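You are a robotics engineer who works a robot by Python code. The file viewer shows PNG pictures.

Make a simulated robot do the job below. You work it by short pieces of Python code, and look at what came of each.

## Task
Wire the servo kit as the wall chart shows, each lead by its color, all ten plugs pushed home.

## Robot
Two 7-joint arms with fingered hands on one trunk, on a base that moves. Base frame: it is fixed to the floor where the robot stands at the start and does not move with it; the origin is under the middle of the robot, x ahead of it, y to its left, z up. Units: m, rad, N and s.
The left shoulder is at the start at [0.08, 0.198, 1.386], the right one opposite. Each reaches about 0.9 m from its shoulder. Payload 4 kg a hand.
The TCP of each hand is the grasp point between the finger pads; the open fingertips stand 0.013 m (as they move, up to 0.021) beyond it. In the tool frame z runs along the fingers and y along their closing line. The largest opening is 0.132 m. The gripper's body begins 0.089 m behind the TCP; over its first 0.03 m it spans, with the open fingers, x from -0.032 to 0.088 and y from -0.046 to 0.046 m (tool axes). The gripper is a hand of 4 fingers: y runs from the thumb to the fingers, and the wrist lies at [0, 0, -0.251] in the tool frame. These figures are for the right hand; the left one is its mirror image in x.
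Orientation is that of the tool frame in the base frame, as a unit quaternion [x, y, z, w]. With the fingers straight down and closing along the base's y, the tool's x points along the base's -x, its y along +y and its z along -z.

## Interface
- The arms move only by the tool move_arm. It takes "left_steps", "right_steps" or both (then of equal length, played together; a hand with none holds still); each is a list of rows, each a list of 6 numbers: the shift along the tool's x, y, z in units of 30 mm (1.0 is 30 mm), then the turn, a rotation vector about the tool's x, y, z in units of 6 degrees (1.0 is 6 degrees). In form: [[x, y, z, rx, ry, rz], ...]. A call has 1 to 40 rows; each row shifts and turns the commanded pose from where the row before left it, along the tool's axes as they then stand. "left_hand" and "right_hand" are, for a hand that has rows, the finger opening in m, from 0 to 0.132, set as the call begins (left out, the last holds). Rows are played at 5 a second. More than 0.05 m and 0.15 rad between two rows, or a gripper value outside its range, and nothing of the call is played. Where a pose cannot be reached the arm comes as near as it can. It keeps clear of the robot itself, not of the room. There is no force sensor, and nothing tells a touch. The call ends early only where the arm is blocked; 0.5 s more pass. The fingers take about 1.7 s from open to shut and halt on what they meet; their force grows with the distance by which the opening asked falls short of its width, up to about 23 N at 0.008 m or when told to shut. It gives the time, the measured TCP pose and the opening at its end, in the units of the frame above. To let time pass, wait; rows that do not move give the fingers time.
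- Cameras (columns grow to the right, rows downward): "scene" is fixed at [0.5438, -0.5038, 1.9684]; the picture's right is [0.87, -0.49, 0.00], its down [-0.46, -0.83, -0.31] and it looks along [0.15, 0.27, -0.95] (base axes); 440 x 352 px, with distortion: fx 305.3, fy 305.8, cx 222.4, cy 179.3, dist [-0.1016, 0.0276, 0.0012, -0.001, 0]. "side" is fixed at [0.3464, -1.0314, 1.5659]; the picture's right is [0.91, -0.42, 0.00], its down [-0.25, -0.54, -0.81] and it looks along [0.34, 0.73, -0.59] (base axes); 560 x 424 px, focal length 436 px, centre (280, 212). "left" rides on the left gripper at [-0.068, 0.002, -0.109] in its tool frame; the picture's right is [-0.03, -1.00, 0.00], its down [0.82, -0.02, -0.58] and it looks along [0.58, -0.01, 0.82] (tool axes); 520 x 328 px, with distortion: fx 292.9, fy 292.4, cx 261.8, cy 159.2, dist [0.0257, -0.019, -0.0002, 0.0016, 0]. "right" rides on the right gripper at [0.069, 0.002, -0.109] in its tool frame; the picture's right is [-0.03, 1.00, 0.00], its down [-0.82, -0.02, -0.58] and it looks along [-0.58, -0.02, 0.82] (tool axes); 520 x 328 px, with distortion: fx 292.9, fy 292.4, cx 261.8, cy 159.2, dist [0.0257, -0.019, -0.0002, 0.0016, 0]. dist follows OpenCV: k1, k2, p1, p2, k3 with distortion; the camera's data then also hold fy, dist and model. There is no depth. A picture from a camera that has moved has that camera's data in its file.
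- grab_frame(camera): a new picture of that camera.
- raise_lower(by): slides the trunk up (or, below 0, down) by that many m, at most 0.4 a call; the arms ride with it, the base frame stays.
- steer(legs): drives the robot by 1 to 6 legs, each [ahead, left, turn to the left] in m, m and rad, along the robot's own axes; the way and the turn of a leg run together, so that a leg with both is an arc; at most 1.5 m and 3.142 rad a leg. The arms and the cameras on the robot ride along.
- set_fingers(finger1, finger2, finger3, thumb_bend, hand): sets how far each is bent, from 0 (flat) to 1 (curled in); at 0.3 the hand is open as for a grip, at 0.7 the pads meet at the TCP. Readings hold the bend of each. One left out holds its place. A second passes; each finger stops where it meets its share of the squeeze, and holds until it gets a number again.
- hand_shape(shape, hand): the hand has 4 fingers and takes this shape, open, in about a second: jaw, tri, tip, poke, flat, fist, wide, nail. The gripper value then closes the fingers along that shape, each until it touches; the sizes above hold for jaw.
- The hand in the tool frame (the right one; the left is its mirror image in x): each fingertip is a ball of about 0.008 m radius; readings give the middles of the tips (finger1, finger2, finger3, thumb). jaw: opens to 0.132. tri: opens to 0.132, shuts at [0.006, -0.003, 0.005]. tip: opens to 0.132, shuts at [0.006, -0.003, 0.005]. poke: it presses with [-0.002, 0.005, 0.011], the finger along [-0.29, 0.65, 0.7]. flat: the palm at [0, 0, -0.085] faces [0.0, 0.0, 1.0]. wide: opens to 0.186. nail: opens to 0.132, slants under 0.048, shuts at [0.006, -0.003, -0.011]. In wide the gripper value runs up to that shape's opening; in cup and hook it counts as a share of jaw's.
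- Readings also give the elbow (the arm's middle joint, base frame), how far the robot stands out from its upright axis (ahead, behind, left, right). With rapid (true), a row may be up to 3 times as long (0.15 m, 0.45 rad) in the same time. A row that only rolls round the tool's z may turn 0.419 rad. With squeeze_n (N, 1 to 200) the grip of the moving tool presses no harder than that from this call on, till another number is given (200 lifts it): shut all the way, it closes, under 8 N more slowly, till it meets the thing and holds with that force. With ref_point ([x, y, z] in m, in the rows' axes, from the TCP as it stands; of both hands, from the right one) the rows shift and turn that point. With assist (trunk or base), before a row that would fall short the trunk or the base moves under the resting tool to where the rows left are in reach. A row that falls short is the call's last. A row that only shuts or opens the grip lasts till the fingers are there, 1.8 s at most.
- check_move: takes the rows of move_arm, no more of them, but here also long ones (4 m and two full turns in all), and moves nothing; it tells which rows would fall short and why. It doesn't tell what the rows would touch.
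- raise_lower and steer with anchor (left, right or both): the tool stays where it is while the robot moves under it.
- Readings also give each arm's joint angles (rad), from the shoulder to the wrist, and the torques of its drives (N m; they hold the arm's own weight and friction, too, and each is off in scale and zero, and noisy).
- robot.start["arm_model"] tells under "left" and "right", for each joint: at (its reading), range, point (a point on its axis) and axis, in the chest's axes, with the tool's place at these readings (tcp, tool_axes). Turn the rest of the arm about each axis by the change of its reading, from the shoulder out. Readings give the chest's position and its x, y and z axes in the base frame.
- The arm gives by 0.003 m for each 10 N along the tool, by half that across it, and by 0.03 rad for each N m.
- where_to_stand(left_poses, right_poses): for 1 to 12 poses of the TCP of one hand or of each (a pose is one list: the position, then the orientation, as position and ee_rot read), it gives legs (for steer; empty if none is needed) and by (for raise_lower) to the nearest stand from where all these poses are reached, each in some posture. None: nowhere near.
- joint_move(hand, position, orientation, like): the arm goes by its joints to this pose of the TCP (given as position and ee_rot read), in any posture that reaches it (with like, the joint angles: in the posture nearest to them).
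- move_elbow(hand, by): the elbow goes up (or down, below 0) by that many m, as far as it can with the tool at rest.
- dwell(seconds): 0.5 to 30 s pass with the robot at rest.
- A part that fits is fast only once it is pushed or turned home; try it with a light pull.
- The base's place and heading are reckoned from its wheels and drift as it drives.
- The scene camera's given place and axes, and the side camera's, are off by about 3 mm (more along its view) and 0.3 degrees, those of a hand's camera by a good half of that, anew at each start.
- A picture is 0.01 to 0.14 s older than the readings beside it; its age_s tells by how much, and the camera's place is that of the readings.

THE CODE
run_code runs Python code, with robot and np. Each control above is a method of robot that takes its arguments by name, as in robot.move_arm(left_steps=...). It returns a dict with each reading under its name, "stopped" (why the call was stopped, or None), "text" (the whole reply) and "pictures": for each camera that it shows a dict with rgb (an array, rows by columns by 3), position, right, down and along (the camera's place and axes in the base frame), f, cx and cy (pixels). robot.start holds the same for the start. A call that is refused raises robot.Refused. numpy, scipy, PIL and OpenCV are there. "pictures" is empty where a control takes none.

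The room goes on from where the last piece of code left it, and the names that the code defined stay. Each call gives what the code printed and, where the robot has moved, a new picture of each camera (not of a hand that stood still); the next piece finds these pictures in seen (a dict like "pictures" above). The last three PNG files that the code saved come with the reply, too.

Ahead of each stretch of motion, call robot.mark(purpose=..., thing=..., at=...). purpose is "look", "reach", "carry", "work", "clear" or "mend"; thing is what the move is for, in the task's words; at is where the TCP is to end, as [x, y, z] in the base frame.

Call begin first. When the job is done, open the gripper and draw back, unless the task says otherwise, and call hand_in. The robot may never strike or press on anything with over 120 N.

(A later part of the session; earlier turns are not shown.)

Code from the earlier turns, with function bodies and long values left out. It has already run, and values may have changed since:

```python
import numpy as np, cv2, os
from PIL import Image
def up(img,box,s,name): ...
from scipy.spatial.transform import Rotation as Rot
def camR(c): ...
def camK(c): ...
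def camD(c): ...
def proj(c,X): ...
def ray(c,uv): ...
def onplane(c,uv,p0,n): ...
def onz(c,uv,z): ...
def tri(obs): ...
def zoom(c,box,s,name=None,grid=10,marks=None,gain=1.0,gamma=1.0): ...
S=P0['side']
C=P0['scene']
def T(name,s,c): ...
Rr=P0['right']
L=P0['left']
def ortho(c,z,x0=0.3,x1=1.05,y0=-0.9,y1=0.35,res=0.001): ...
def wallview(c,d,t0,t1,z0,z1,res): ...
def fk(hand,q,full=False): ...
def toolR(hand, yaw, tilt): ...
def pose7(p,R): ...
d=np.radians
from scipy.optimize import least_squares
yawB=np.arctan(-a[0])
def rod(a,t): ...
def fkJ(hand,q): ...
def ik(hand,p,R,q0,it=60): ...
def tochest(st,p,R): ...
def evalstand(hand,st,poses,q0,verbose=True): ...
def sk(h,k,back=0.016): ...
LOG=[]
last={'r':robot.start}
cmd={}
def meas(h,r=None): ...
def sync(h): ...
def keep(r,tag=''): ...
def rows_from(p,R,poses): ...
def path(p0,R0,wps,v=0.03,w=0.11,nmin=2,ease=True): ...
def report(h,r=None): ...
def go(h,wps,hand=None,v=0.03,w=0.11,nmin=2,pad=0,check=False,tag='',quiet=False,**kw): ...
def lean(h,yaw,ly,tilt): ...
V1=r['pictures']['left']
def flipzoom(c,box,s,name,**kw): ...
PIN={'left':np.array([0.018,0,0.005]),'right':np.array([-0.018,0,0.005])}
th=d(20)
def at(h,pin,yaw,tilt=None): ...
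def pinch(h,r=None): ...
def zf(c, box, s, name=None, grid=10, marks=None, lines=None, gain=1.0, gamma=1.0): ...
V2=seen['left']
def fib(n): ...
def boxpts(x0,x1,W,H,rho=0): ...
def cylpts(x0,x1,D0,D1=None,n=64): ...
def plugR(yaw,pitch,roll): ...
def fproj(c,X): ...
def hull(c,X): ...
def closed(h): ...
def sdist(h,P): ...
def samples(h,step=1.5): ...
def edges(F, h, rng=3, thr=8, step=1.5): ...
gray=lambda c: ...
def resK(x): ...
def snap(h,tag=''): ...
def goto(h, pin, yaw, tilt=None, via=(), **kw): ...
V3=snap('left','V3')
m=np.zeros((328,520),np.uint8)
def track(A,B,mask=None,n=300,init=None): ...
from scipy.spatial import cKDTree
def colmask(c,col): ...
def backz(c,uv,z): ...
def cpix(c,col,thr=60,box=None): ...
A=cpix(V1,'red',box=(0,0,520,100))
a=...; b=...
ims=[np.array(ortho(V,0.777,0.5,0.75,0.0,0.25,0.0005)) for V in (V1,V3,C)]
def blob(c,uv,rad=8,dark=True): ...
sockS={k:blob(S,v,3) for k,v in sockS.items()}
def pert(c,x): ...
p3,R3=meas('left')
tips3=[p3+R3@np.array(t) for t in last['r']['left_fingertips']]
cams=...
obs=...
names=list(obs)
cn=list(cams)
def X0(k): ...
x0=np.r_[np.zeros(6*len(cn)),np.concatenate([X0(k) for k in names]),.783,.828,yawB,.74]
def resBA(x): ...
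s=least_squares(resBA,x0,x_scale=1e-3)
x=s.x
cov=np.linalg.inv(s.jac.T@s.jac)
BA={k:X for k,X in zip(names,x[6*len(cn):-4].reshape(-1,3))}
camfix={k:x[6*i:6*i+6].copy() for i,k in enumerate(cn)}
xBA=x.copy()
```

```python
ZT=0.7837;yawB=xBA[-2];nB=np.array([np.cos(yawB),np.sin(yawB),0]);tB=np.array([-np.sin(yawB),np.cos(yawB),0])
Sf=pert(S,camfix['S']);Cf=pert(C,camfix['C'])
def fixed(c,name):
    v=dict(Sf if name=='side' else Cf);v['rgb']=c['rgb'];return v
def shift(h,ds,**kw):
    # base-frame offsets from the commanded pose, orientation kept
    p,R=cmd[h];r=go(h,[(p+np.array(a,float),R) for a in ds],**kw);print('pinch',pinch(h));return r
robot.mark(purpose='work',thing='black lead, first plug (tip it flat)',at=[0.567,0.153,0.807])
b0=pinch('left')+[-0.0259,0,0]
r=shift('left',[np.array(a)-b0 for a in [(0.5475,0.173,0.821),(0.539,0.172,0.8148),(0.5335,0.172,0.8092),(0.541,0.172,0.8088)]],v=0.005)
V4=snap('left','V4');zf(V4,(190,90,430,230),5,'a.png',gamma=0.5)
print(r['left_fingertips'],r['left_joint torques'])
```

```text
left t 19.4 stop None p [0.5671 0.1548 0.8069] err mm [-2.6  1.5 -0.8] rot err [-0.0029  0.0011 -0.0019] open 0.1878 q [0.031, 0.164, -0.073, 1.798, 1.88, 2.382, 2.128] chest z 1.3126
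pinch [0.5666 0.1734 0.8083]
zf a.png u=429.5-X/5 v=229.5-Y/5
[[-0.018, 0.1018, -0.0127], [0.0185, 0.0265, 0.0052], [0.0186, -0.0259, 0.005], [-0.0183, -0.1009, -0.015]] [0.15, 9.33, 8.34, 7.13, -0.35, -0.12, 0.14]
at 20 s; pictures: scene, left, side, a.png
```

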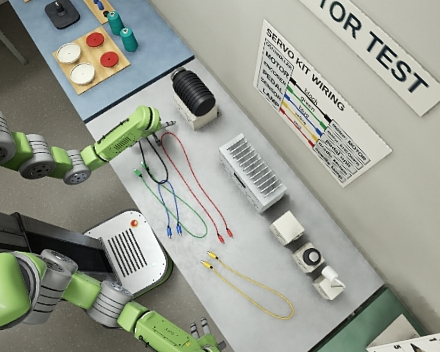

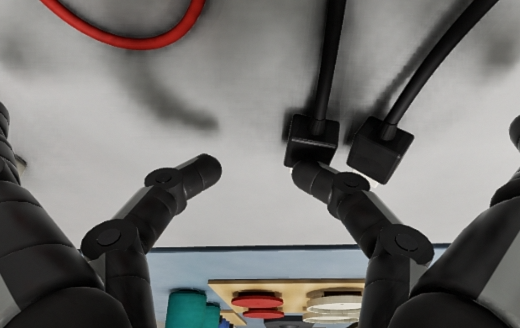

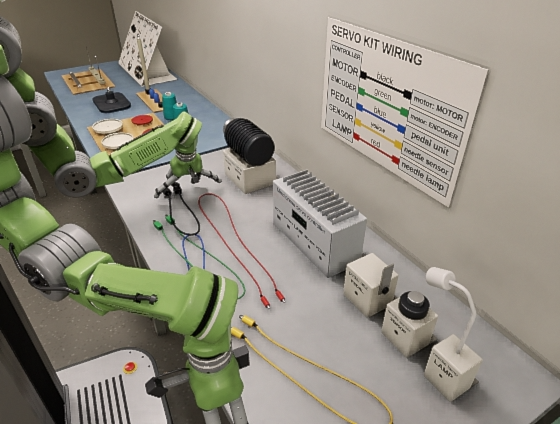

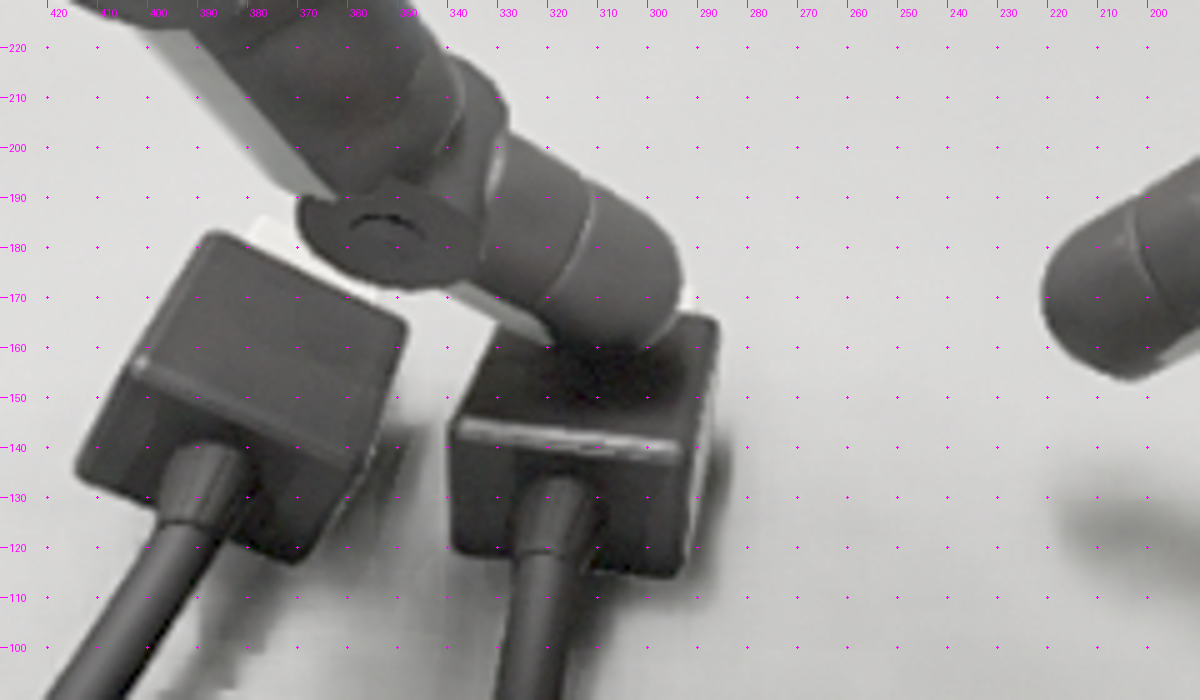

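```python
def fitbox(V,ob,dims,x0,zt=None,free=False):
    def f(x):
        W,H,Lb=x[6:9] if free else dims;R=plugR(*x[3:6]);out=[]
        for (a,b,c_),uv in ob.items(): out+=list(fproj(V,x[:3]+R@[-a*Lb,b*W/2,c_*H/2])[0]-uv)
        if zt is not None: out.append(1000*(((boxpts(-Lb,0,W,H)@R.T)[:,2]+x[2]).min()-zt))
        return np.array(out)
    s=least_squares(f,np.r_[x0,dims] if free else x0,x_scale=1e-3);x=s.x
    print('front',x[:3],'ypr',np.degrees(x[3:6]),'low z %.4f'%((boxpts(-dims[2],0,dims[0],dims[1])@plugR(*x[3:6]).T)[:,2]+x[2]).min(),x[6:],np.round(s.fun,1));return x
dK=np.array([.0223,.0158,.0252])
a=fitbox(V4,{(1,1,1):(340,145),(1,1,-1):(339.3,118.7),(1,-1,-1):(293,113.6),(1,-1,1):(292.5,140),(0,-1,1):(285.3,166.3)},dK,[.54,.186,.792,d(90),0,0])
b=fitbox(V4,{(0,1,1):(387,184),(0,-1,1):(347.3,165),(1,1,1):(402.5,157),(1,1,-1):(415,134.8),(1,-1,-1):(369.5,116)},dK,[.506,.186,.796,d(90),0,.5])
print('ball',pinch('left')+[-.0259,0,0])
```

```text
front [0.5437 0.1839 0.7924] ypr [89.6302  4.1965  4.8139] low z 0.7836 [] [ 0.2  0.2 -0.5 -0.2  0.5 -0.  -0.3 -0.   0.   0.1]
front [0.5069 0.1852 0.7952] ypr [97.038   0.9115 34.6681] low z 0.7824 [] [-0.2  0.1  0.   0.1 -0.1  0.3 -0.2 -0.7  0.4  0.1]
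ball [0.5407 0.1734 0.8083]
at 20 s; pictures: none, as the robot has not moved
```

```python
r=shift('left',[(0.014,0,0),(0.013,0,0.003),(0.004,-0.002,0.0035)],v=0.006)
V5=snap('left','V5');zf(V5,(190,90,430,230),5,'a.png',gamma=0.5)
```

```text
left t 24.1 stop None p [0.5711 0.1516 0.8112] err mm [-2.6  0.3  0. ] rot err [-0.0017 -0.0005 -0.0008] open 0.1878 q [0.028, 0.169, -0.063, 1.792, 1.866, 2.4, 2.115] chest z 1.3127
pinch [0.5706 0.1702 0.8127]
zf a.png u=429.5-X/5 v=229.5-Y/5
at 24 s; pictures: scene, left, side, a.png
```

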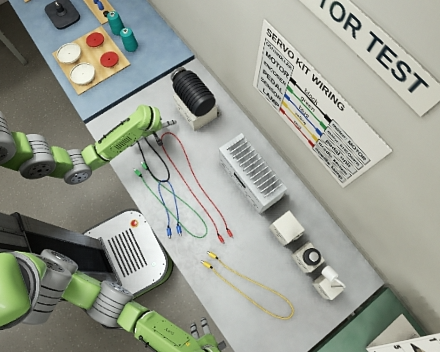

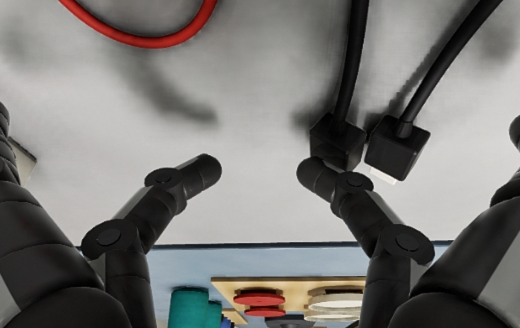

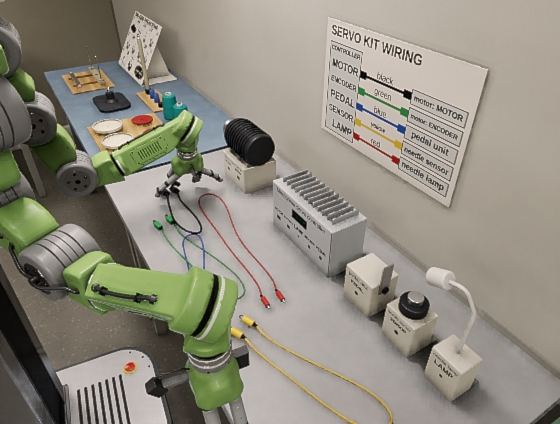

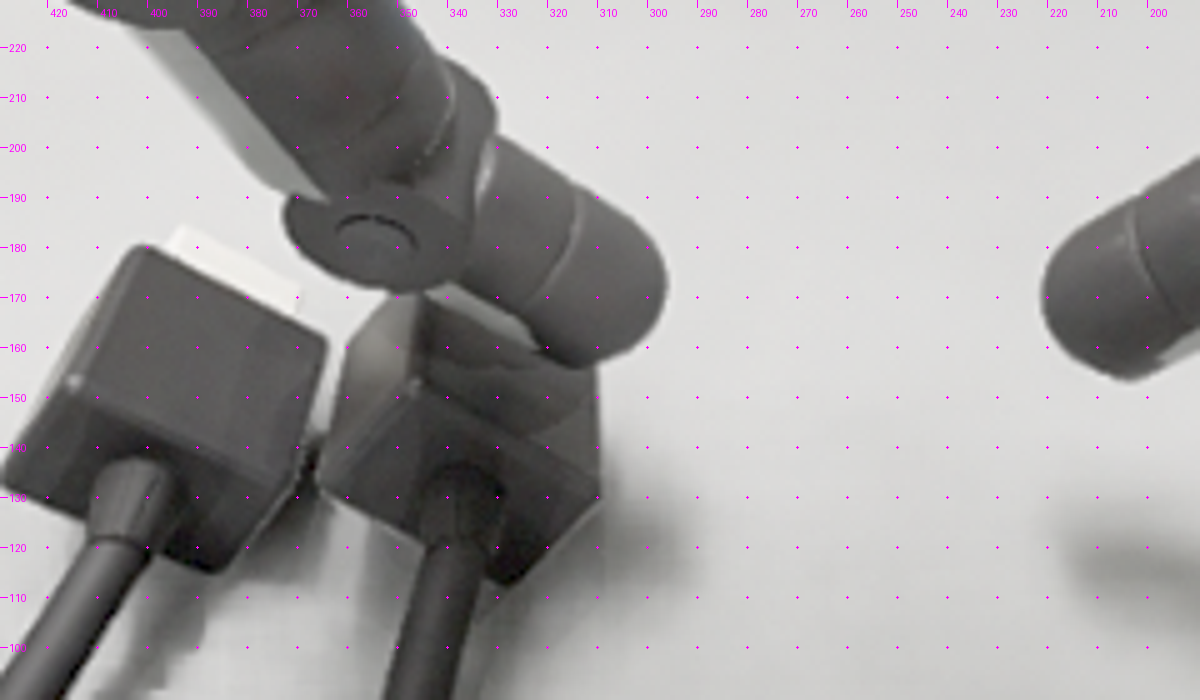

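```python
a=fitbox(V5,{(0,1,1):(345,172),(0,1,-1):(360.3,160),(1,1,1):(346.3,152),(1,1,-1):(366.3,132.7),(1,-1,-1):(327,111.8),(1,-1,1):(308.6,130.3)},dK,[.535,.186,.797,d(90),0,.7],ZT)
b=fitbox(V5,{(0,1,1):(401.3,181.3),(0,-1,1):(363.3,161),(1,1,1):(415,153),(1,1,-1):(429.5,132),(1,-1,-1):(386,114.3)},dK,[.506,.186,.796,d(90),0,.5],ZT)
def toolR(hand,yaw,tilt,roll=0):
    f=np.array([np.cos(yaw),np.sin(yaw),0]);u=np.array([0,0,1.])
    z=f*np.sin(tilt)-u*np.cos(tilt); back=-f*np.cos(tilt)-u*np.sin(tilt)
    x=back if hand=='right' else -back
    return Rot.from_rotvec(f*roll).as_matrix()@np.stack([x,np.cross(z,x),z],1)
def at(h,pin,yaw,tilt=None,roll=0):
    R=toolR(h,yaw,th if tilt is None else tilt,roll);return (np.array(pin,float)-R@PIN[h],R)
for rho in (20,25,30):
    wps=[at('left',[0.54,0.17,0.825],d(90),d(5),d(rho)),at('left',[0.537,0.17,0.80],d(90),d(5),d(rho))]
    go('left',wps,check=True)
    st=(0.113,-0.142,0.0,1.3127)
    for z in (1.3127,1.35,1.39): evalstand('left',st[:3]+(z,),[('g',)+wps[1],('cMOT',)+at('left',BA['cMOT']-0.016*nB,yawB,d(5),d(-15)),('mR',)+at('left',BA['mR']-0.016*nB,yawB,d(5),d(-15))],last['r']['left_joint angles'])
# the dark box on the back of the wrist
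pR,RR=np.array(robot.start['right_position']),Rot.from_quat(robot.start['right_ee_rot']).as_matrix()
for uv in [(141,272),(144,287),(132,290),(137.5,267.5)]:
    X=onplane(Sf,uv,pR+[0,-0.015,0],[0,1,0]);print(RR.T@(X-pR))
```

```text
front [0.5284 0.1858 0.7948] ypr [103.3572   2.9129  43.3177] low z 0.7814 [] [-1.3  5.7  0.5 -2.3  0.2  0.7 -0.3 -2.2  0.8 -1.2  0.1  0.3 -2.3]
front [0.4986 0.1854 0.7968] ypr [100.6008  -0.7567  40.1414] low z 0.7832 [] [ 0.1 -0.1 -0.2  0.5 -0.1  0.4  0.3 -0.1 -0.1 -0.6 -0.5]
7 rows every row is in reach
left fingertips at the last pose, as now bent (base frame): [[0.636, 0.134, 0.779], [0.56, 0.171, 0.791], [0.511, 0.171, 0.809], [0.446, 0.134, 0.849]]
  g      [ 0.17 -0.15  1.12  0.57  2.09  2.39  2.03] err 0.000 marg 0.47 sv 0.105 elbow z 1.08
  cMOT   [-0.26  0.56  0.06  1.13  2.74  1.9   1.37] err 0.000 marg 0.12 sv 0.102 elbow z 1.05
  mR     [0.23 0.42 0.11 1.29 2.65 2.18 0.76] err 0.000 marg 0.21 sv 0.113 elbow z 1.03
  g      [ 0.17 -0.04  0.81  0.76  2.11  2.36  2.06] err 0.000 marg 0.50 sv 0.104 elbow z 1.09
  cMOT   [-0.26  0.57  0.04  1.02  2.82  1.74  1.42] err 0.000 marg 0.04 sv 0.091 elbow z 1.09
  mR     [0.23 0.43 0.07 1.21 2.74 2.01 0.83] err 0.000 marg 0.12 sv 0.109 elbow z 1.07
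  g      [0.17 0.17 0.3  1.05 2.13 2.34 2.08] err 0.000 marg 0.53 sv 0.093 elbow z 1.09
  cMOT   [-0.26  0.61 -0.01  0.87  2.86  1.55  1.47] err 0.015 marg 0.00 sv 0.074 elbow z 1.13
  mR     [0.23 0.45 0.04 1.08 2.83 1.83 0.88] err 0.000 marg 0.03 sv 0.097 elbow z 1.11
8 rows every row is in reach
left fingertips at the last pose, as now bent (base frame): [[0.634, 0.134, 0.77], [0.559, 0.171, 0.789], [0.512, 0.171, 0.811], [0.45, 0.133, 0.857]]
  g      [ 0.16 -0.03  1.07  0.45  2.03  2.45  1.99] err 0.000 marg 0.41 sv 0.095 elbow z 1.09
  cMOT   [-0.26  0.56  0.06  1.13  2.74  1.9   1.37] err 0.000 marg 0.12 sv 0.102 elbow z 1.05
  mR     [0.23 0.42 0.11 1.29 2.65 2.18 0.76] err 0.000 marg 0.21 sv 0.113 elbow z 1.03
  g      [0.16 0.05 0.82 0.58 2.09 2.38 2.05] err 0.000 marg 0.48 sv 0.091 elbow z 1.10
  cMOT   [-0.26  0.57  0.04  1.02  2.82  1.74  1.42] err 0.000 marg 0.04 sv 0.091 elbow z 1.09
  mR     [0.23 0.43 0.07 1.21 2.74 2.01 0.83] err 0.000 marg 0.12 sv 0.109 elbow z 1.07
  g      [0.16 0.23 0.36 0.85 2.11 2.35 2.08] err 0.000 marg 0.51 sv 0.080 elbow z 1.11
  cMOT   [-0.26  0.61 -0.01  0.87  2.86  1.55  1.47] err 0.015 marg 0.00 sv 0.074 elbow z 1.13
  mR     [0.23 0.45 0.04 1.08 2.83 1.83 0.88] err 0.000 marg 0.03 sv 0.097 elbow z 1.11
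9 rows every row is in reach
left fingertips at the last pose, as now bent (base frame): [[0.631, 0.133, 0.761], [0.558, 0.171, 0.787], [0.513, 0.171, 0.813], [0.456, 0.134, 0.864]]
  g      [0.15 0.1  0.97 0.36 1.97 2.52 1.95] err 0.000 marg 0.33 sv 0.084 elbow z 1.10
  cMOT   [-0.26  0.56  0.06  1.13  2.74  1.9   1.37] err 0.000 marg 0.12 sv 0.102 elbow z 1.05
  mR     [0.23 0.42 0.11 1.29 2.65 2.18 0.76] err 0.000 marg 0.21 sv 0.113 elbow z 1.03
  g      [0.15 0.18 0.73 0.48 2.04 2.43 2.02] err 0.000 marg 0.44 sv 0.077 elbow z 1.11
  cMOT   [-0.26  0.57  0.04  1.02  2.82  1.74  1.42] err 0.000 marg 0.04 sv 0.091 elbow z 1.09
  mR     [0.23 0.43 0.07 1.21 2.74 2.01 0.83] err 0.000 marg 0.12 sv 0.109 elbow z 1.07
  g      [0.15 0.35 0.32 0.69 2.09 2.35 2.08] err 0.000 marg 0.51 sv 0.063 elbow z 1.12
  cMOT   [-0.26  0.61 -0.01  0.87  2.86  1.55  1.47] err 0.015 marg 0.00 sv 0.074 elbow z 1.13
  mR     [0.23 0.45 0.04 1.08 2.83 1.83 0.88] err 0.000 marg 0.03 sv 0.097 elbow z 1.11
[-0.0518 -0.0147 -0.1439]
[-0.0507 -0.0148 -0.114 ]
[-0.0337 -0.0148 -0.1152]
[-0.0488 -0.0147 -0.1539]
at 24 s; pictures: scene, side
```

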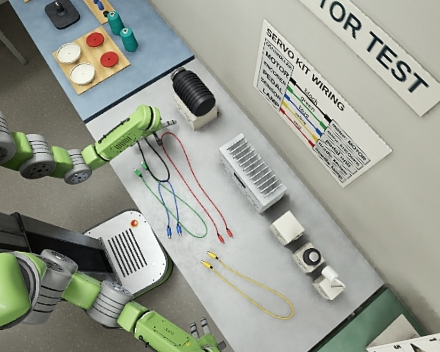

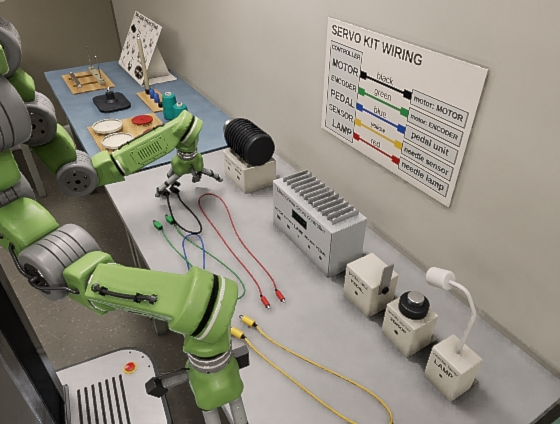

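```python
a=fitbox(V5,{(0,1,-1):(360.3,160),(1,1,1):(346.3,152),(1,1,-1):(366.3,132.7),(1,-1,-1):(327,111.8),(1,-1,1):(308.6,130.3),(0,-1,1):(309.8,158.5)},dK,[.535,.186,.797,d(90),0,.7],ZT)
def goto(h,pin,yaw,tilt=None,roll=0,via=(),**kw):
    pm,Rm=meas(h);pc,Rc=cmd[h];dp=pc-pm;dR=Rc@Rm.T
    wps=[(p+dp,dR@R) for p,R in list(via)+[at(h,pin,yaw,tilt,roll)]]
    r=go(h,wps,**kw)
    if r: print('pinch',pinch(h))
    return r
yk=a[3];f=np.array([np.cos(yk),np.sin(yk),0]);rt=np.array([f[1],-f[0],0])
gk=a[:3]-0.015*f+0.0017*rt;gk[2]=0.8017;print(gk)
robot.mark(purpose='reach',thing='black lead, first plug',at=[float(v) for v in at('left',gk,yk,d(7),d(25))[0]])
r=keep(robot.set_fingers(finger1=0.682,finger2=0.616,finger3=0.61,hand='left'))
r=goto('left',gk+[0,0,0.021],yk,d(7),d(25),via=[at('left',[0.562,0.170,0.827],d(93),d(17),d(6))],v=0.012,w=0.09)
print(r['left_fingertips'])
V6=snap('left','V6');zf(V6,(140,60,380,230),5,'a.png',gamma=0.5)
```

```text
front [0.5293 0.1853 0.7968] ypr [102.0532   0.4105  43.748 ] low z 0.7834 [] [-0.2  0.5 -0.   0.8 -0.2 -1.3  0.9 -0.3 -0.3  0.3 -0.1  0.2 -0.3]
[0.5341 0.1709 0.8017]
left t 27.6 stop None p [0.5402 0.1546 0.8247] err mm [-1.6  1.7 -0.9] rot err [ 0.0014 -0.001  -0.0016] open 0.0996 q [0.194, 0.03, 0.876, 0.73, 1.693, 2.882, 1.775] chest z 1.3127
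pinch [0.5352 0.1724 0.8222]
[[-0.0187, 0.0114, 0.0056], [0.0181, 0.0225, 0.0056], [0.0172, -0.0234, 0.005], [-0.0183, -0.1009, -0.015]]
zf a.png u=379.5-X/5 v=229.5-Y/5
at 28 s; pictures: scene, left, side, a.png
```

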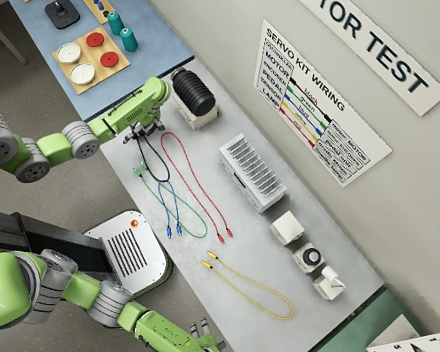

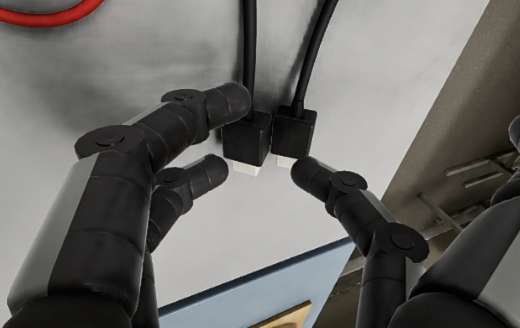

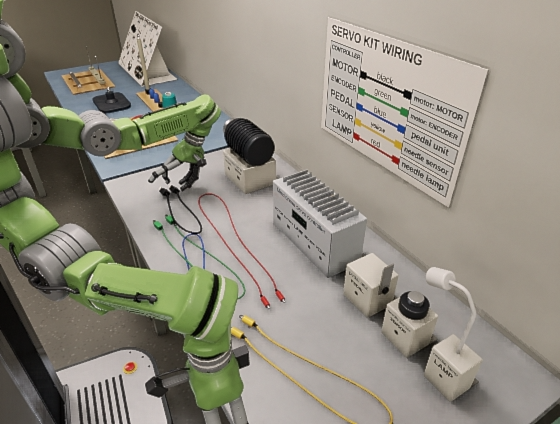

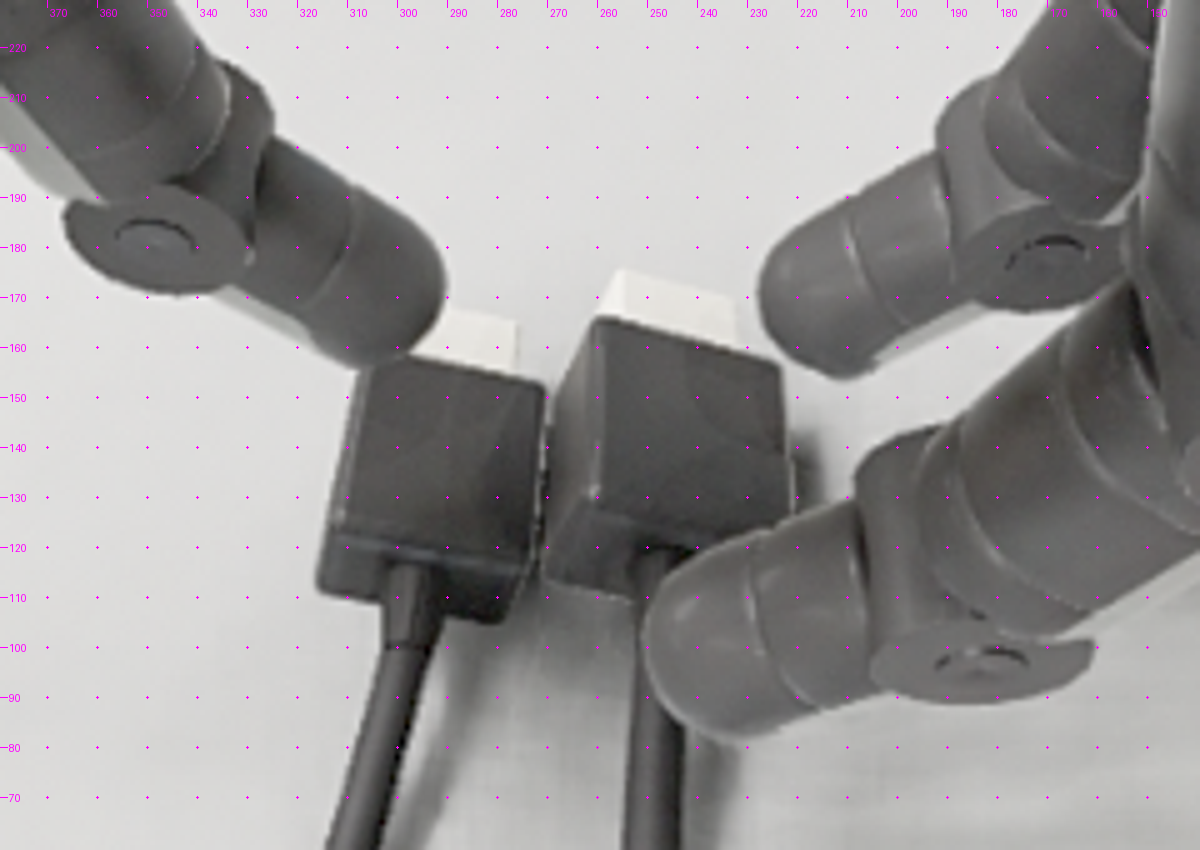

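```python
def cam_in_tool(V,h='left'):
    p,R=meas(h,V['r']);return R.T@(V['position']-p),camR(V)@R
for V in (V3,V4,V5,V6): print(cam_in_tool(V)[0],cam_in_tool(V)[1].ravel())
TC={'left':(np.mean([cam_in_tool(V)[0] for V in (V3,V4,V5,V6)],0),np.mean([cam_in_tool(V)[1] for V in (V3,V4,V5,V6)],0))}
def toolcam(V,h='left',dt=np.zeros(3)):
    c=dict(V);c['position']=TC[h][0]+dt;c['right'],c['down'],c['along']=TC[h][1];return c
def balledges(V,tip,h='left',inward=None):
    c=toolcam(V,h);E=edges(-gray(V),hull(c,np.array(tip)+0.008*fib(600)),rng=4,thr=15,step=1.0);u=fproj(c,tip)[0];dd=E-u
    ang=np.degrees(np.arctan2(dd[:,1],dd[:,0]*np.sign(tip[1]*(1 if h=='left' else -1))));return E[(ang>-50)&(ang<65)]
V2['r']=LOG[[t for t,_ in LOG].index('hover_k1')][1]
data=[(V,np.array(V['r']['left_fingertips'][i])) for V,i in [(V2,1),(V2,2),(V6,0),(V6,1),(V6,2),(V5,1)]]
data=[(V,t,balledges(V,t)) for V,t in data]
def f(x):
    out=[]
    for V,t,E in data:
        t=t.copy();t[0]=0.018*np.sign(t[0]);t[2]=0.005
        out+=list(sdist(hull(toolcam(V,'left',x[:3]),t+x[3]*fib(600)),E))
    return np.r_[out,x[:3]/0.002]
s=least_squares(f,[0,0,0,.008],loss='soft_l1',f_scale=.5,x_scale=1e-3,diff_step=None);print(s.x,np.std(s.fun))
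DT={'left':s.x[:3].copy()}
c6=toolcam(V6,'left',DT['left'])
zf(V6,(190,70,340,200),7,'a.png',gamma=0.5,lines=[closed(hull(c6,np.array(t)+s.x[3]*fib(600))) for t in V6['r']['left_fingertips'][:3]],marks=np.vstack([E for V,t,E in data[2:5]])[::3])
```

```text
[-0.0665  0.0017 -0.1084] [-0.0241 -0.9997  0.0003  0.8151 -0.0198 -0.579   0.5789 -0.0137  0.8153]
[-0.0683  0.0045 -0.109 ] [-0.0263 -0.9997 -0.0017  0.8164 -0.0205 -0.5772  0.5769 -0.0166  0.8166]
[-0.0663  0.0022 -0.1088] [-0.0241 -0.9997 -0.0008  0.8167 -0.0192 -0.5768  0.5766 -0.0145  0.8169]
[-0.0685  0.0011 -0.1105] [-0.0247 -0.9997  0.0014  0.8158 -0.0209 -0.5779  0.5778 -0.0131  0.8161]
[ 0.0023 -0.0014  0.0063  0.0086] 1.4588571427853416
zf a.png u=339.5-X/7 v=199.5-Y/7
at 28 s; pictures: a.png
```

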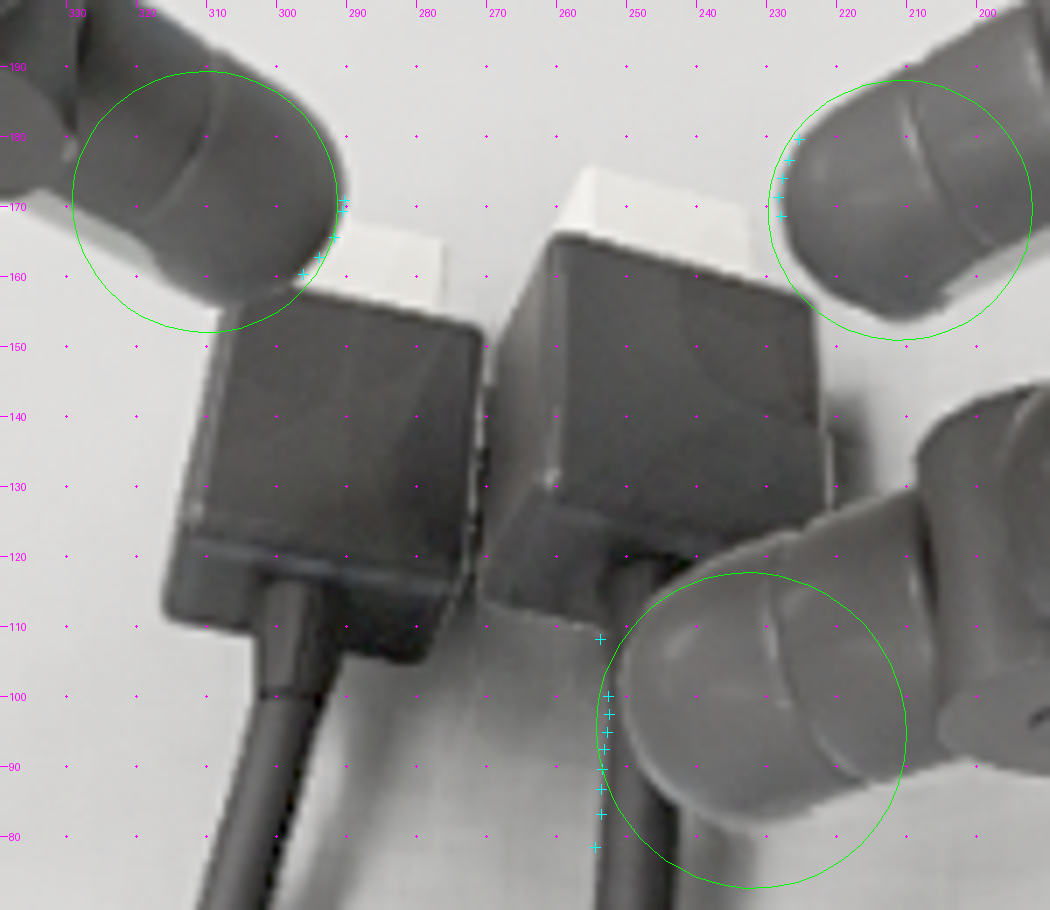

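```python
TC['left']=(np.array([-0.0677,0.002,-0.109]),TC['left'][1])
pts=[((0.018,-0.0234,0.005),(306.5,173)),((0.018,0.0225,0.005),(211.5,170.5)),((-0.018,0.0114,0.005),(230.7,101.5)),((0.018,-0.0259,0.005),(312.8,172.7)),((0.018,0.0265,0.005),(204.8,170.3))]
print([fproj(toolcam(V6),t)[0]-u for t,u in pts])
s=least_squares(lambda x:np.r_[np.concatenate([(fproj(toolcam(V6,'left',x),t)[0]-u)/0.8 for t,u in pts]),x/0.002],np.zeros(3),x_scale=1e-3);print(s.x,s.fun)
DT={'left':s.x.copy()}
def posecam(V,h='left',pose=None):
    # camera from the calibrated mount and the TCP reading
    p,R=pose if pose is not None else meas(h,V['r']);c=dict(V);c['position']=p+R@(TC[h][0]+DT[h]);c['right'],c['down'],c['along']=TC[h][1]@R.T;return c
W6=posecam(V6)
a=fitbox(W6,{(0,1,1):(260.3,166.7),(0,-1,1):(223.3,157),(0,1,-1):(268.5,149),(1,1,1):(261,129),(1,1,-1):(271.3,113.5)},dK,[.53,.186,.797,d(100),0,.7],ZT)
b=fitbox(W6,{(0,-1,1):(270,152.8),(1,1,1):(314,123.5),(1,1,-1):(316.7,110.7),(1,-1,-1):(279,104.2),(1,-1,1):(273,116.5)},dK,[.50,.186,.797,d(100),0,.7],ZT)
p,R=meas('left');tp=[p+R@np.array(t) for t in last['r']['left_fingertips']];print(np.array(tp))
yk=a[3];f=np.array([np.cos(yk),np.sin(yk),0]);rt=np.array([f[1],-f[0],0])
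for t in tp[:3]: print('fwd,right,up from plug front mm',np.round(1e3*np.array([(t-a[:3])@f,(t-a[:3])@rt,t[2]-ZT]),1))
```

```text
[array([ 3.012 , -4.4162]), array([ 3.6884, -3.7798]), array([ 5.4439, -3.6622]), array([ 1.8405, -4.0141]), array([ 2.1276, -3.7416])]
[-0.0009 -0.0015  0.002 ] [ 0.4045 -0.6624  0.2491  0.1332  1.9552  0.2761 -1.0072 -0.159  -1.7927  0.1821 -0.4277 -0.735   1.0172]
front [0.5289 0.1817 0.7965] ypr [102.0621  -0.      43.9117] low z 0.7831 [] [-0.1  0.2 -0.7  0.2  0.7  0.2  0.3  0.5 -0.  -1.  -0.6]
front [0.4999 0.1816 0.798 ] ypr [98.3666 -3.5124 39.6235] low z 0.7833 [] [-0.4  0.8 -0.   0.2  0.4 -0.4  0.  -0.4  0.1 -0.  -0.4]
[[0.5508 0.1386 0.8127]
 [0.5549 0.1768 0.8122]
 [0.5146 0.1672 0.832 ]
 [0.4601 0.117  0.8787]]
fwd,right,up from plug front mm [-46.7  12.4  29. ]
fwd,right,up from plug front mm [-10.2  24.4  28.5]
fwd,right,up from plug front mm [-11.2 -17.   48.3]
at 28 s; pictures: none, as the robot has not moved
```

```python
V=posecam(V5)
for uv6,z in [((248,118),.797),((248,100),.796),((248.5,80),.795),((249,60),.794),((249.5,30),.793)]:
    for zz in (z,z-0.004):
        X=onz(W6,uv6,zz);print(np.round(1e3*np.array([(X-a[:3])@f,(X-a[:3])@rt,X[2]-ZT]),1),fproj(V,X)[0].round(1),end='   ')
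    print()
mk=np.array([fproj(V,onz(W6,uv6,z))[0] for uv6 in [(248,100),(248.5,80),(249,60),(249.5,30)] for z in (.795,.79)])
zf(V5,(290,0,400,140),6,'a.png',gamma=0.5,marks=mk)
```

```text
[-24.1  -1.   13.3] [337.9 133.2]   [-21.1  -2.7   9.3] [339.9 130.4]   
[-34.   -1.5  12.3] [339.9 117.6]   [-31.4  -3.2   8.3] [342.  114.7]   
[-44.1  -2.3  11.3] [342.7  99.8]   [-41.8  -3.9   7.3] [344.9  96.7]   
[-53.3  -3.   10.3] [345.7  81.3]   [-51.4  -4.7   6.3] [348.1  77.9]   
[-66.   -3.7   9.3] [349.9  52.6]   [-64.6  -5.4   5.3] [352.4  48.8]   
zf a.png u=399.5-X/6 v=139.5-Y/6
at 28 s; pictures: a.png
```

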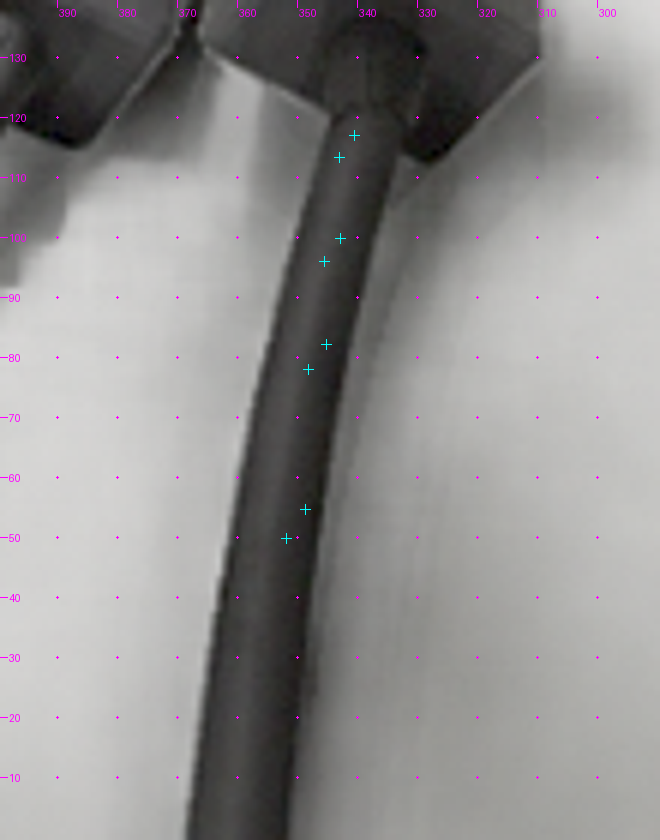

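```python
dv=-0.004*f-0.0016*rt
r=shift('left',[dv+[0,0,-0.008],dv+[0,0,-0.0197]],v=0.006)
V7=snap('left','V7');zf(V7,(180,70,380,220),6,'a.png',gamma=0.5)
print(r['left_fingertips'],r['left_joint torques'])
```

```text
left t 29.5 stop None p [0.5385 0.15   0.8059] err mm [-2.6  1.4  0. ] rot err [ 0.0007 -0.0039 -0.0059] open 0.0996 q [0.183, 0.066, 0.742, 0.794, 1.805, 2.768, 1.897] chest z 1.3163
pinch [0.5336 0.1679 0.8034]
zf a.png u=379.5-X/6 v=219.5-Y/6
[[-0.0187, 0.0114, 0.0056], [0.0181, 0.0225, 0.0056], [0.0172, -0.0234, 0.005], [-0.0183, -0.1009, -0.015]] [0.13, 13.14, 12.1, 6.46, -0.34, 0.2, 0.04]
at 29 s; pictures: scene, left, side, a.png
```

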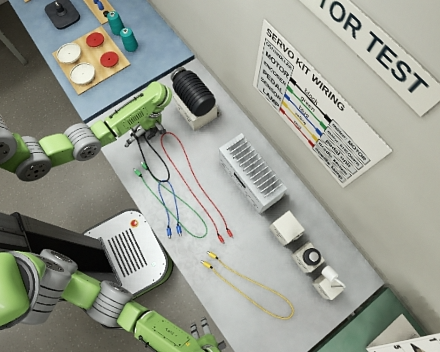

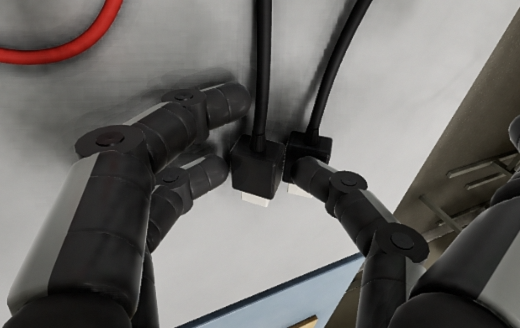

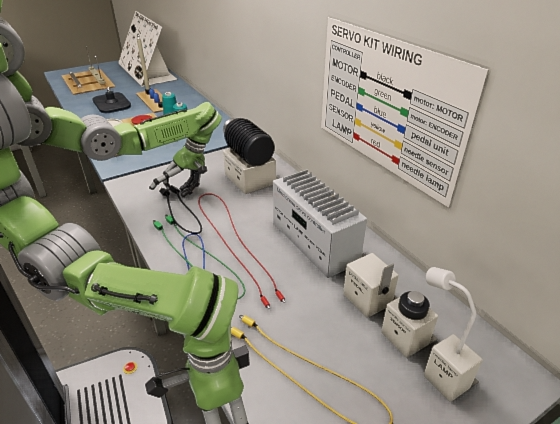

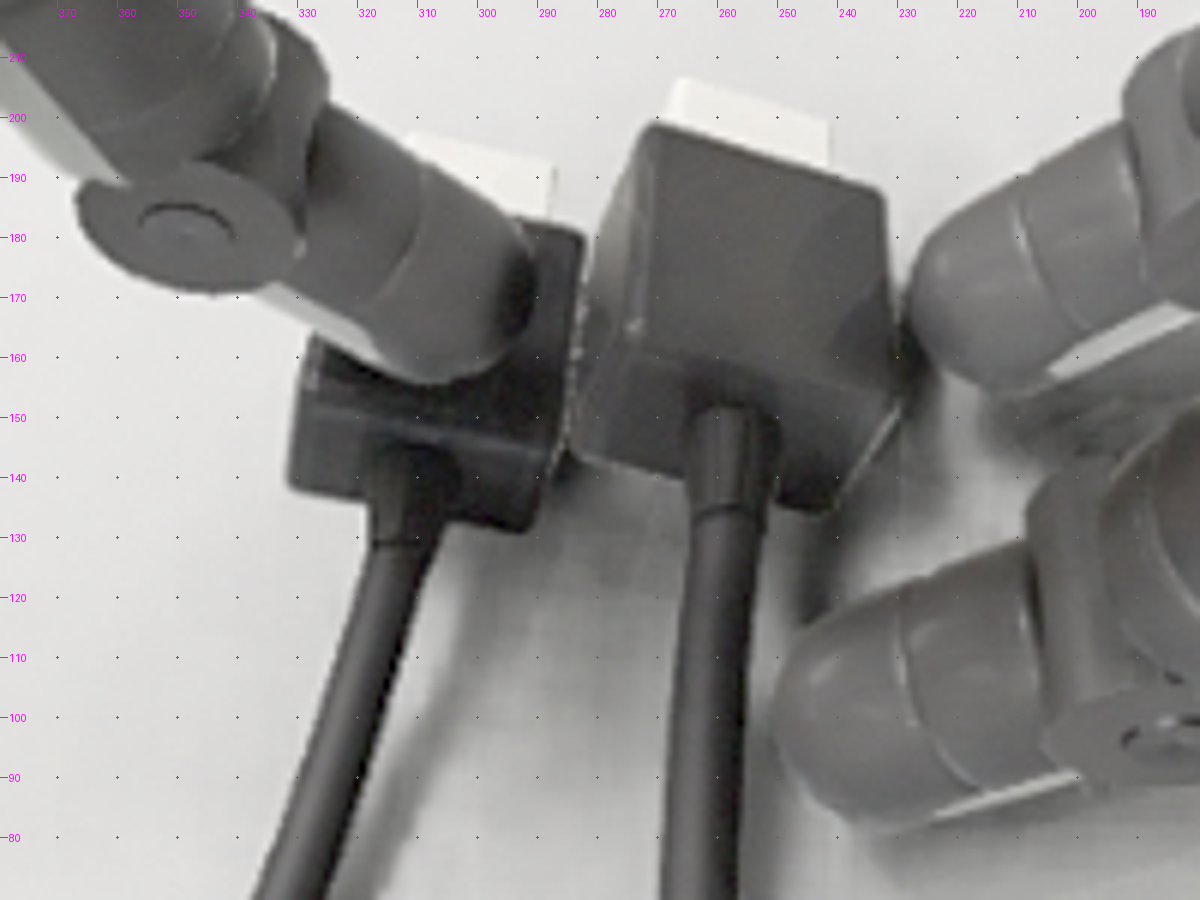

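```python
W7=posecam(V7)
a=fitbox(W7,{(0,1,1):(271.8,199.7),(0,-1,1):(232,188),(1,1,1):(274.5,164),(1,1,-1):(284.5,144),(1,-1,-1):(241.5,133.8),(1,-1,1):(229,151.5)},dK,[.53,.186,.797,d(100),0,.7])
p,R=meas('left');tp=[p+R@np.array(t) for t in last['r']['left_fingertips']];print(np.array(tp))
for t in tp[:3]: print('in plug frame mm',np.round(1e3*plugR(*a[3:6]).T@(t-a[:3]),1),'up from axis',round(1e3*(t[2]-a[2]),1))
```

```text
front [0.5279 0.1835 0.7964] ypr [101.6352  -0.2879  44.3569] low z 0.7828 [] [-0.1  0.2 -0.3  0.2 -0.2 -0.1 -0.3 -0.5  0.7 -0.4  0.3  0.7]
[[0.5491 0.134  0.794 ]
 [0.5533 0.1722 0.7935]
 [0.5129 0.1627 0.8131]
 [0.4581 0.1128 0.8597]]
in plug frame mm [-52.9  -9.2   6. ] up from axis -2.4
in plug frame mm [-16.3 -18.2  13.8] up from axis -2.9
in plug frame mm [-17.3  25.2  -1.2] up from axis 16.7
at 29 s; pictures: none, as the robot has not moved
```

```python
r=shift('left',[0.001*f+[0,0,-0.002]],v=0.006)
r=keep(robot.set_fingers(finger2=0.72,finger3=0.72,hand='left'));print(r['left_fingertips'],r['left_bend'])
V8=snap('left','V8');zf(V8,(180,70,380,220),6,'a.png',gamma=0.5)
```

```text
left t 30.2 stop None p [0.5397 0.1497 0.8043] err mm [-1.2  0.1  0.4] rot err [ 0.0011 -0.0012 -0.0031] open 0.0996 q [0.185, 0.077, 0.726, 0.785, 1.845, 2.723, 1.937] chest z 1.319
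pinch [0.5347 0.1675 0.8018]
[[-0.0187, 0.0114, 0.0056], [0.0178, 0.0172, 0.0065], [0.0188, -0.0183, 0.0058], [-0.0183, -0.1009, -0.015]] [0.67, 0.64, 0.63, 0.0]
zf a.png u=379.5-X/6 v=219.5-Y/6
at 31 s; pictures: scene, side, a.png
```

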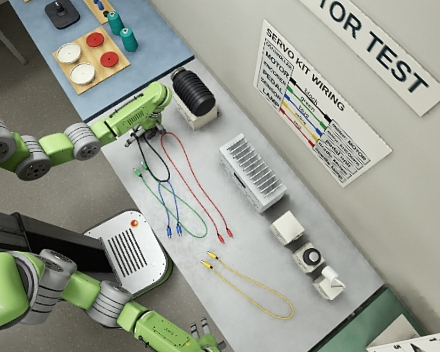

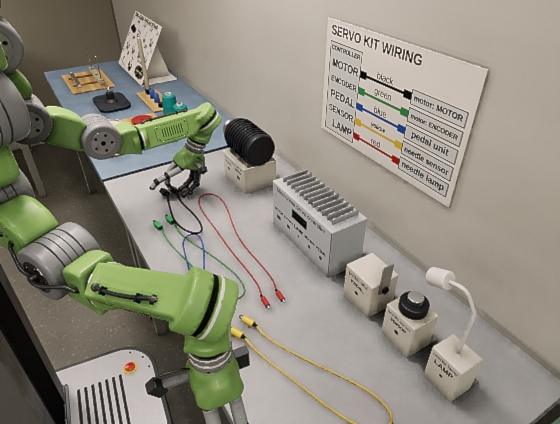

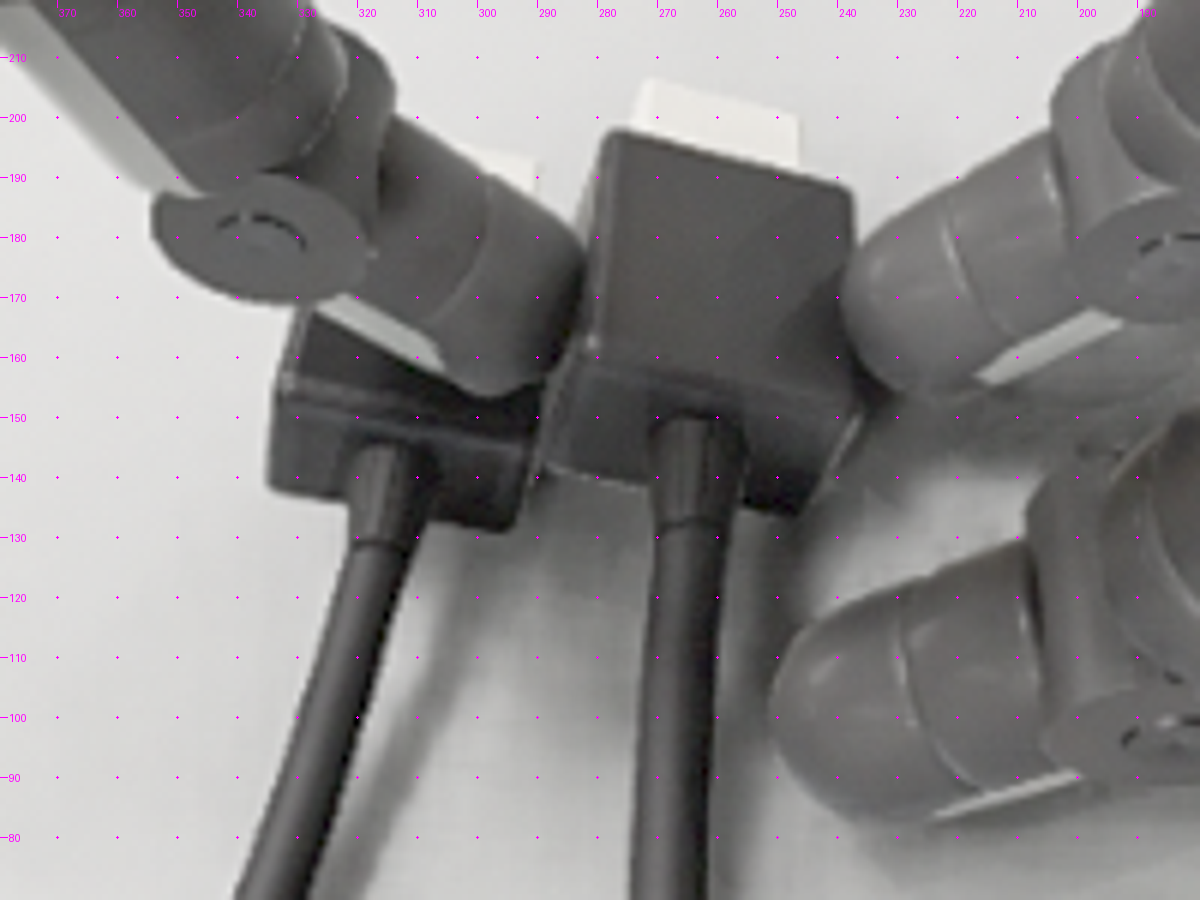

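```python
W8=posecam(V8)
a=fitbox(W8,{(0,1,1):(278.3,198.5),(0,-1,1):(237.3,188.3),(1,1,1):(281,160.5),(1,1,-1):(289.7,142),(1,-1,-1):(246.5,133.3),(1,-1,1):(234.5,150.5)},dK,[.53,.186,.797,d(100),0,.7])
p,R=meas('left');HP=(R.T@(a[:3]-p),R.T@plugR(*a[3:6]));print(HP)
for t in last['r']['left_fingertips'][:3]: print('in plug frame mm',np.round(1e3*HP[1].T@(np.array(t)-HP[0]),1))
def plugpose(front,yaw,pitch=0,roll=0,hp=None):
    hp=hp or HP;R=plugR(yaw,pitch,roll)@hp[1].T;return (np.array(front,float)-R@hp[0],R)
def gotop(h,wps,**kw):
    pm,Rm=meas(h);pc,Rc=cmd[h];dp=pc-pm;dR=Rc@Rm.T
    return go(h,[(p+dp,dR@R) for p,R in wps],**kw)
wps=[plugpose(a[:3]+[0.004,-0.003,0.03],a[3],0,a[5]-d(4)),plugpose([0.60,0.10,0.86],d(70),0,d(25)),plugpose([0.675,-0.07,0.85],d(25),0,d(6)),plugpose(BA['cMOT']-0.06*nB+[0,0,0.002],yawB)]
gotop('left',wps,check=True)
```

```text
front [0.5271 0.182  0.797 ] ypr [101.1337  -3.0524  42.9767] low z 0.7823 [] [-0.2  0.3 -0.1  0.3 -0.3  0.1 -0.4 -0.6  0.4 -0.4  0.6  0.2]
(array([ 0.0329, -0.0022,  0.0138]), array([[ 0.9974,  0.0109,  0.0708],
       [-0.0118, -0.9499,  0.3123],
       [ 0.0707, -0.3123, -0.9474]]))
in plug frame mm [-52.2 -10.9   8.3]
in plug frame mm [-15.8 -16.3  11.9]
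in plug frame mm [-14.4  17.7   1.5]
20 rows every row is in reach
left fingertips at the last pose, as now bent (base frame): [[0.649, -0.16, 0.835], [0.685, -0.161, 0.84], [0.681, -0.127, 0.828], [0.634, -0.048, 0.819]]
at 31 s; pictures: scene, side
```

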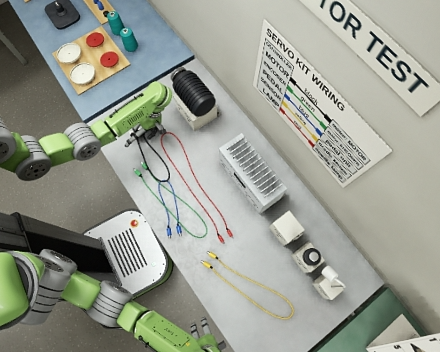

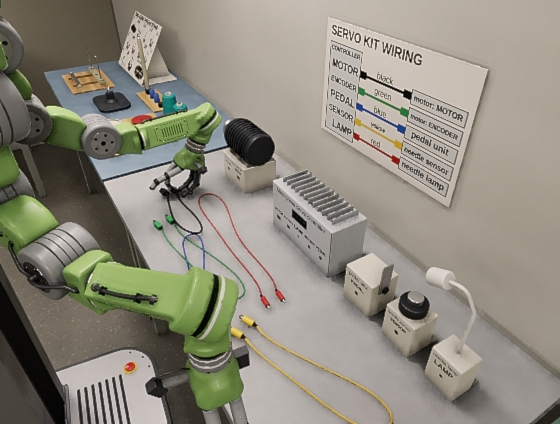

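```python
robot.mark(purpose='carry',thing='black lead to controller MOTOR',at=[float(v) for v in plugpose(BA['cMOT'],yawB)[0]])
r=gotop('left',wps,v=0.025,w=0.1)
V9=snap('left','V9');zf(V9,(180,70,380,270),5,'a.png',gamma=0.6)
print(r['left_fingertips'],r['left_joint torques'])
```

```text
left t 35.9 stop None p [ 0.6652 -0.1461  0.8383] err mm [-0.9  0.2  0.3] rot err [-0.0002  0.0015  0.0014] open 0.0995 q [-0.274, 0.147, 0.531, 1.117, 2.768, 1.957, 1.363] chest z 1.3186
zf a.png u=379.5-X/5 v=269.5-Y/5
[[-0.0187, 0.0114, 0.0056], [0.0181, 0.0082, 0.0025], [0.0172, -0.0074, 0.0026], [-0.0183, -0.1009, -0.015]] [-0.36, 12.86, 12.09, 7.44, 0.22, 0.11, 0.17]
at 36 s; pictures: scene, left, side, a.png
```

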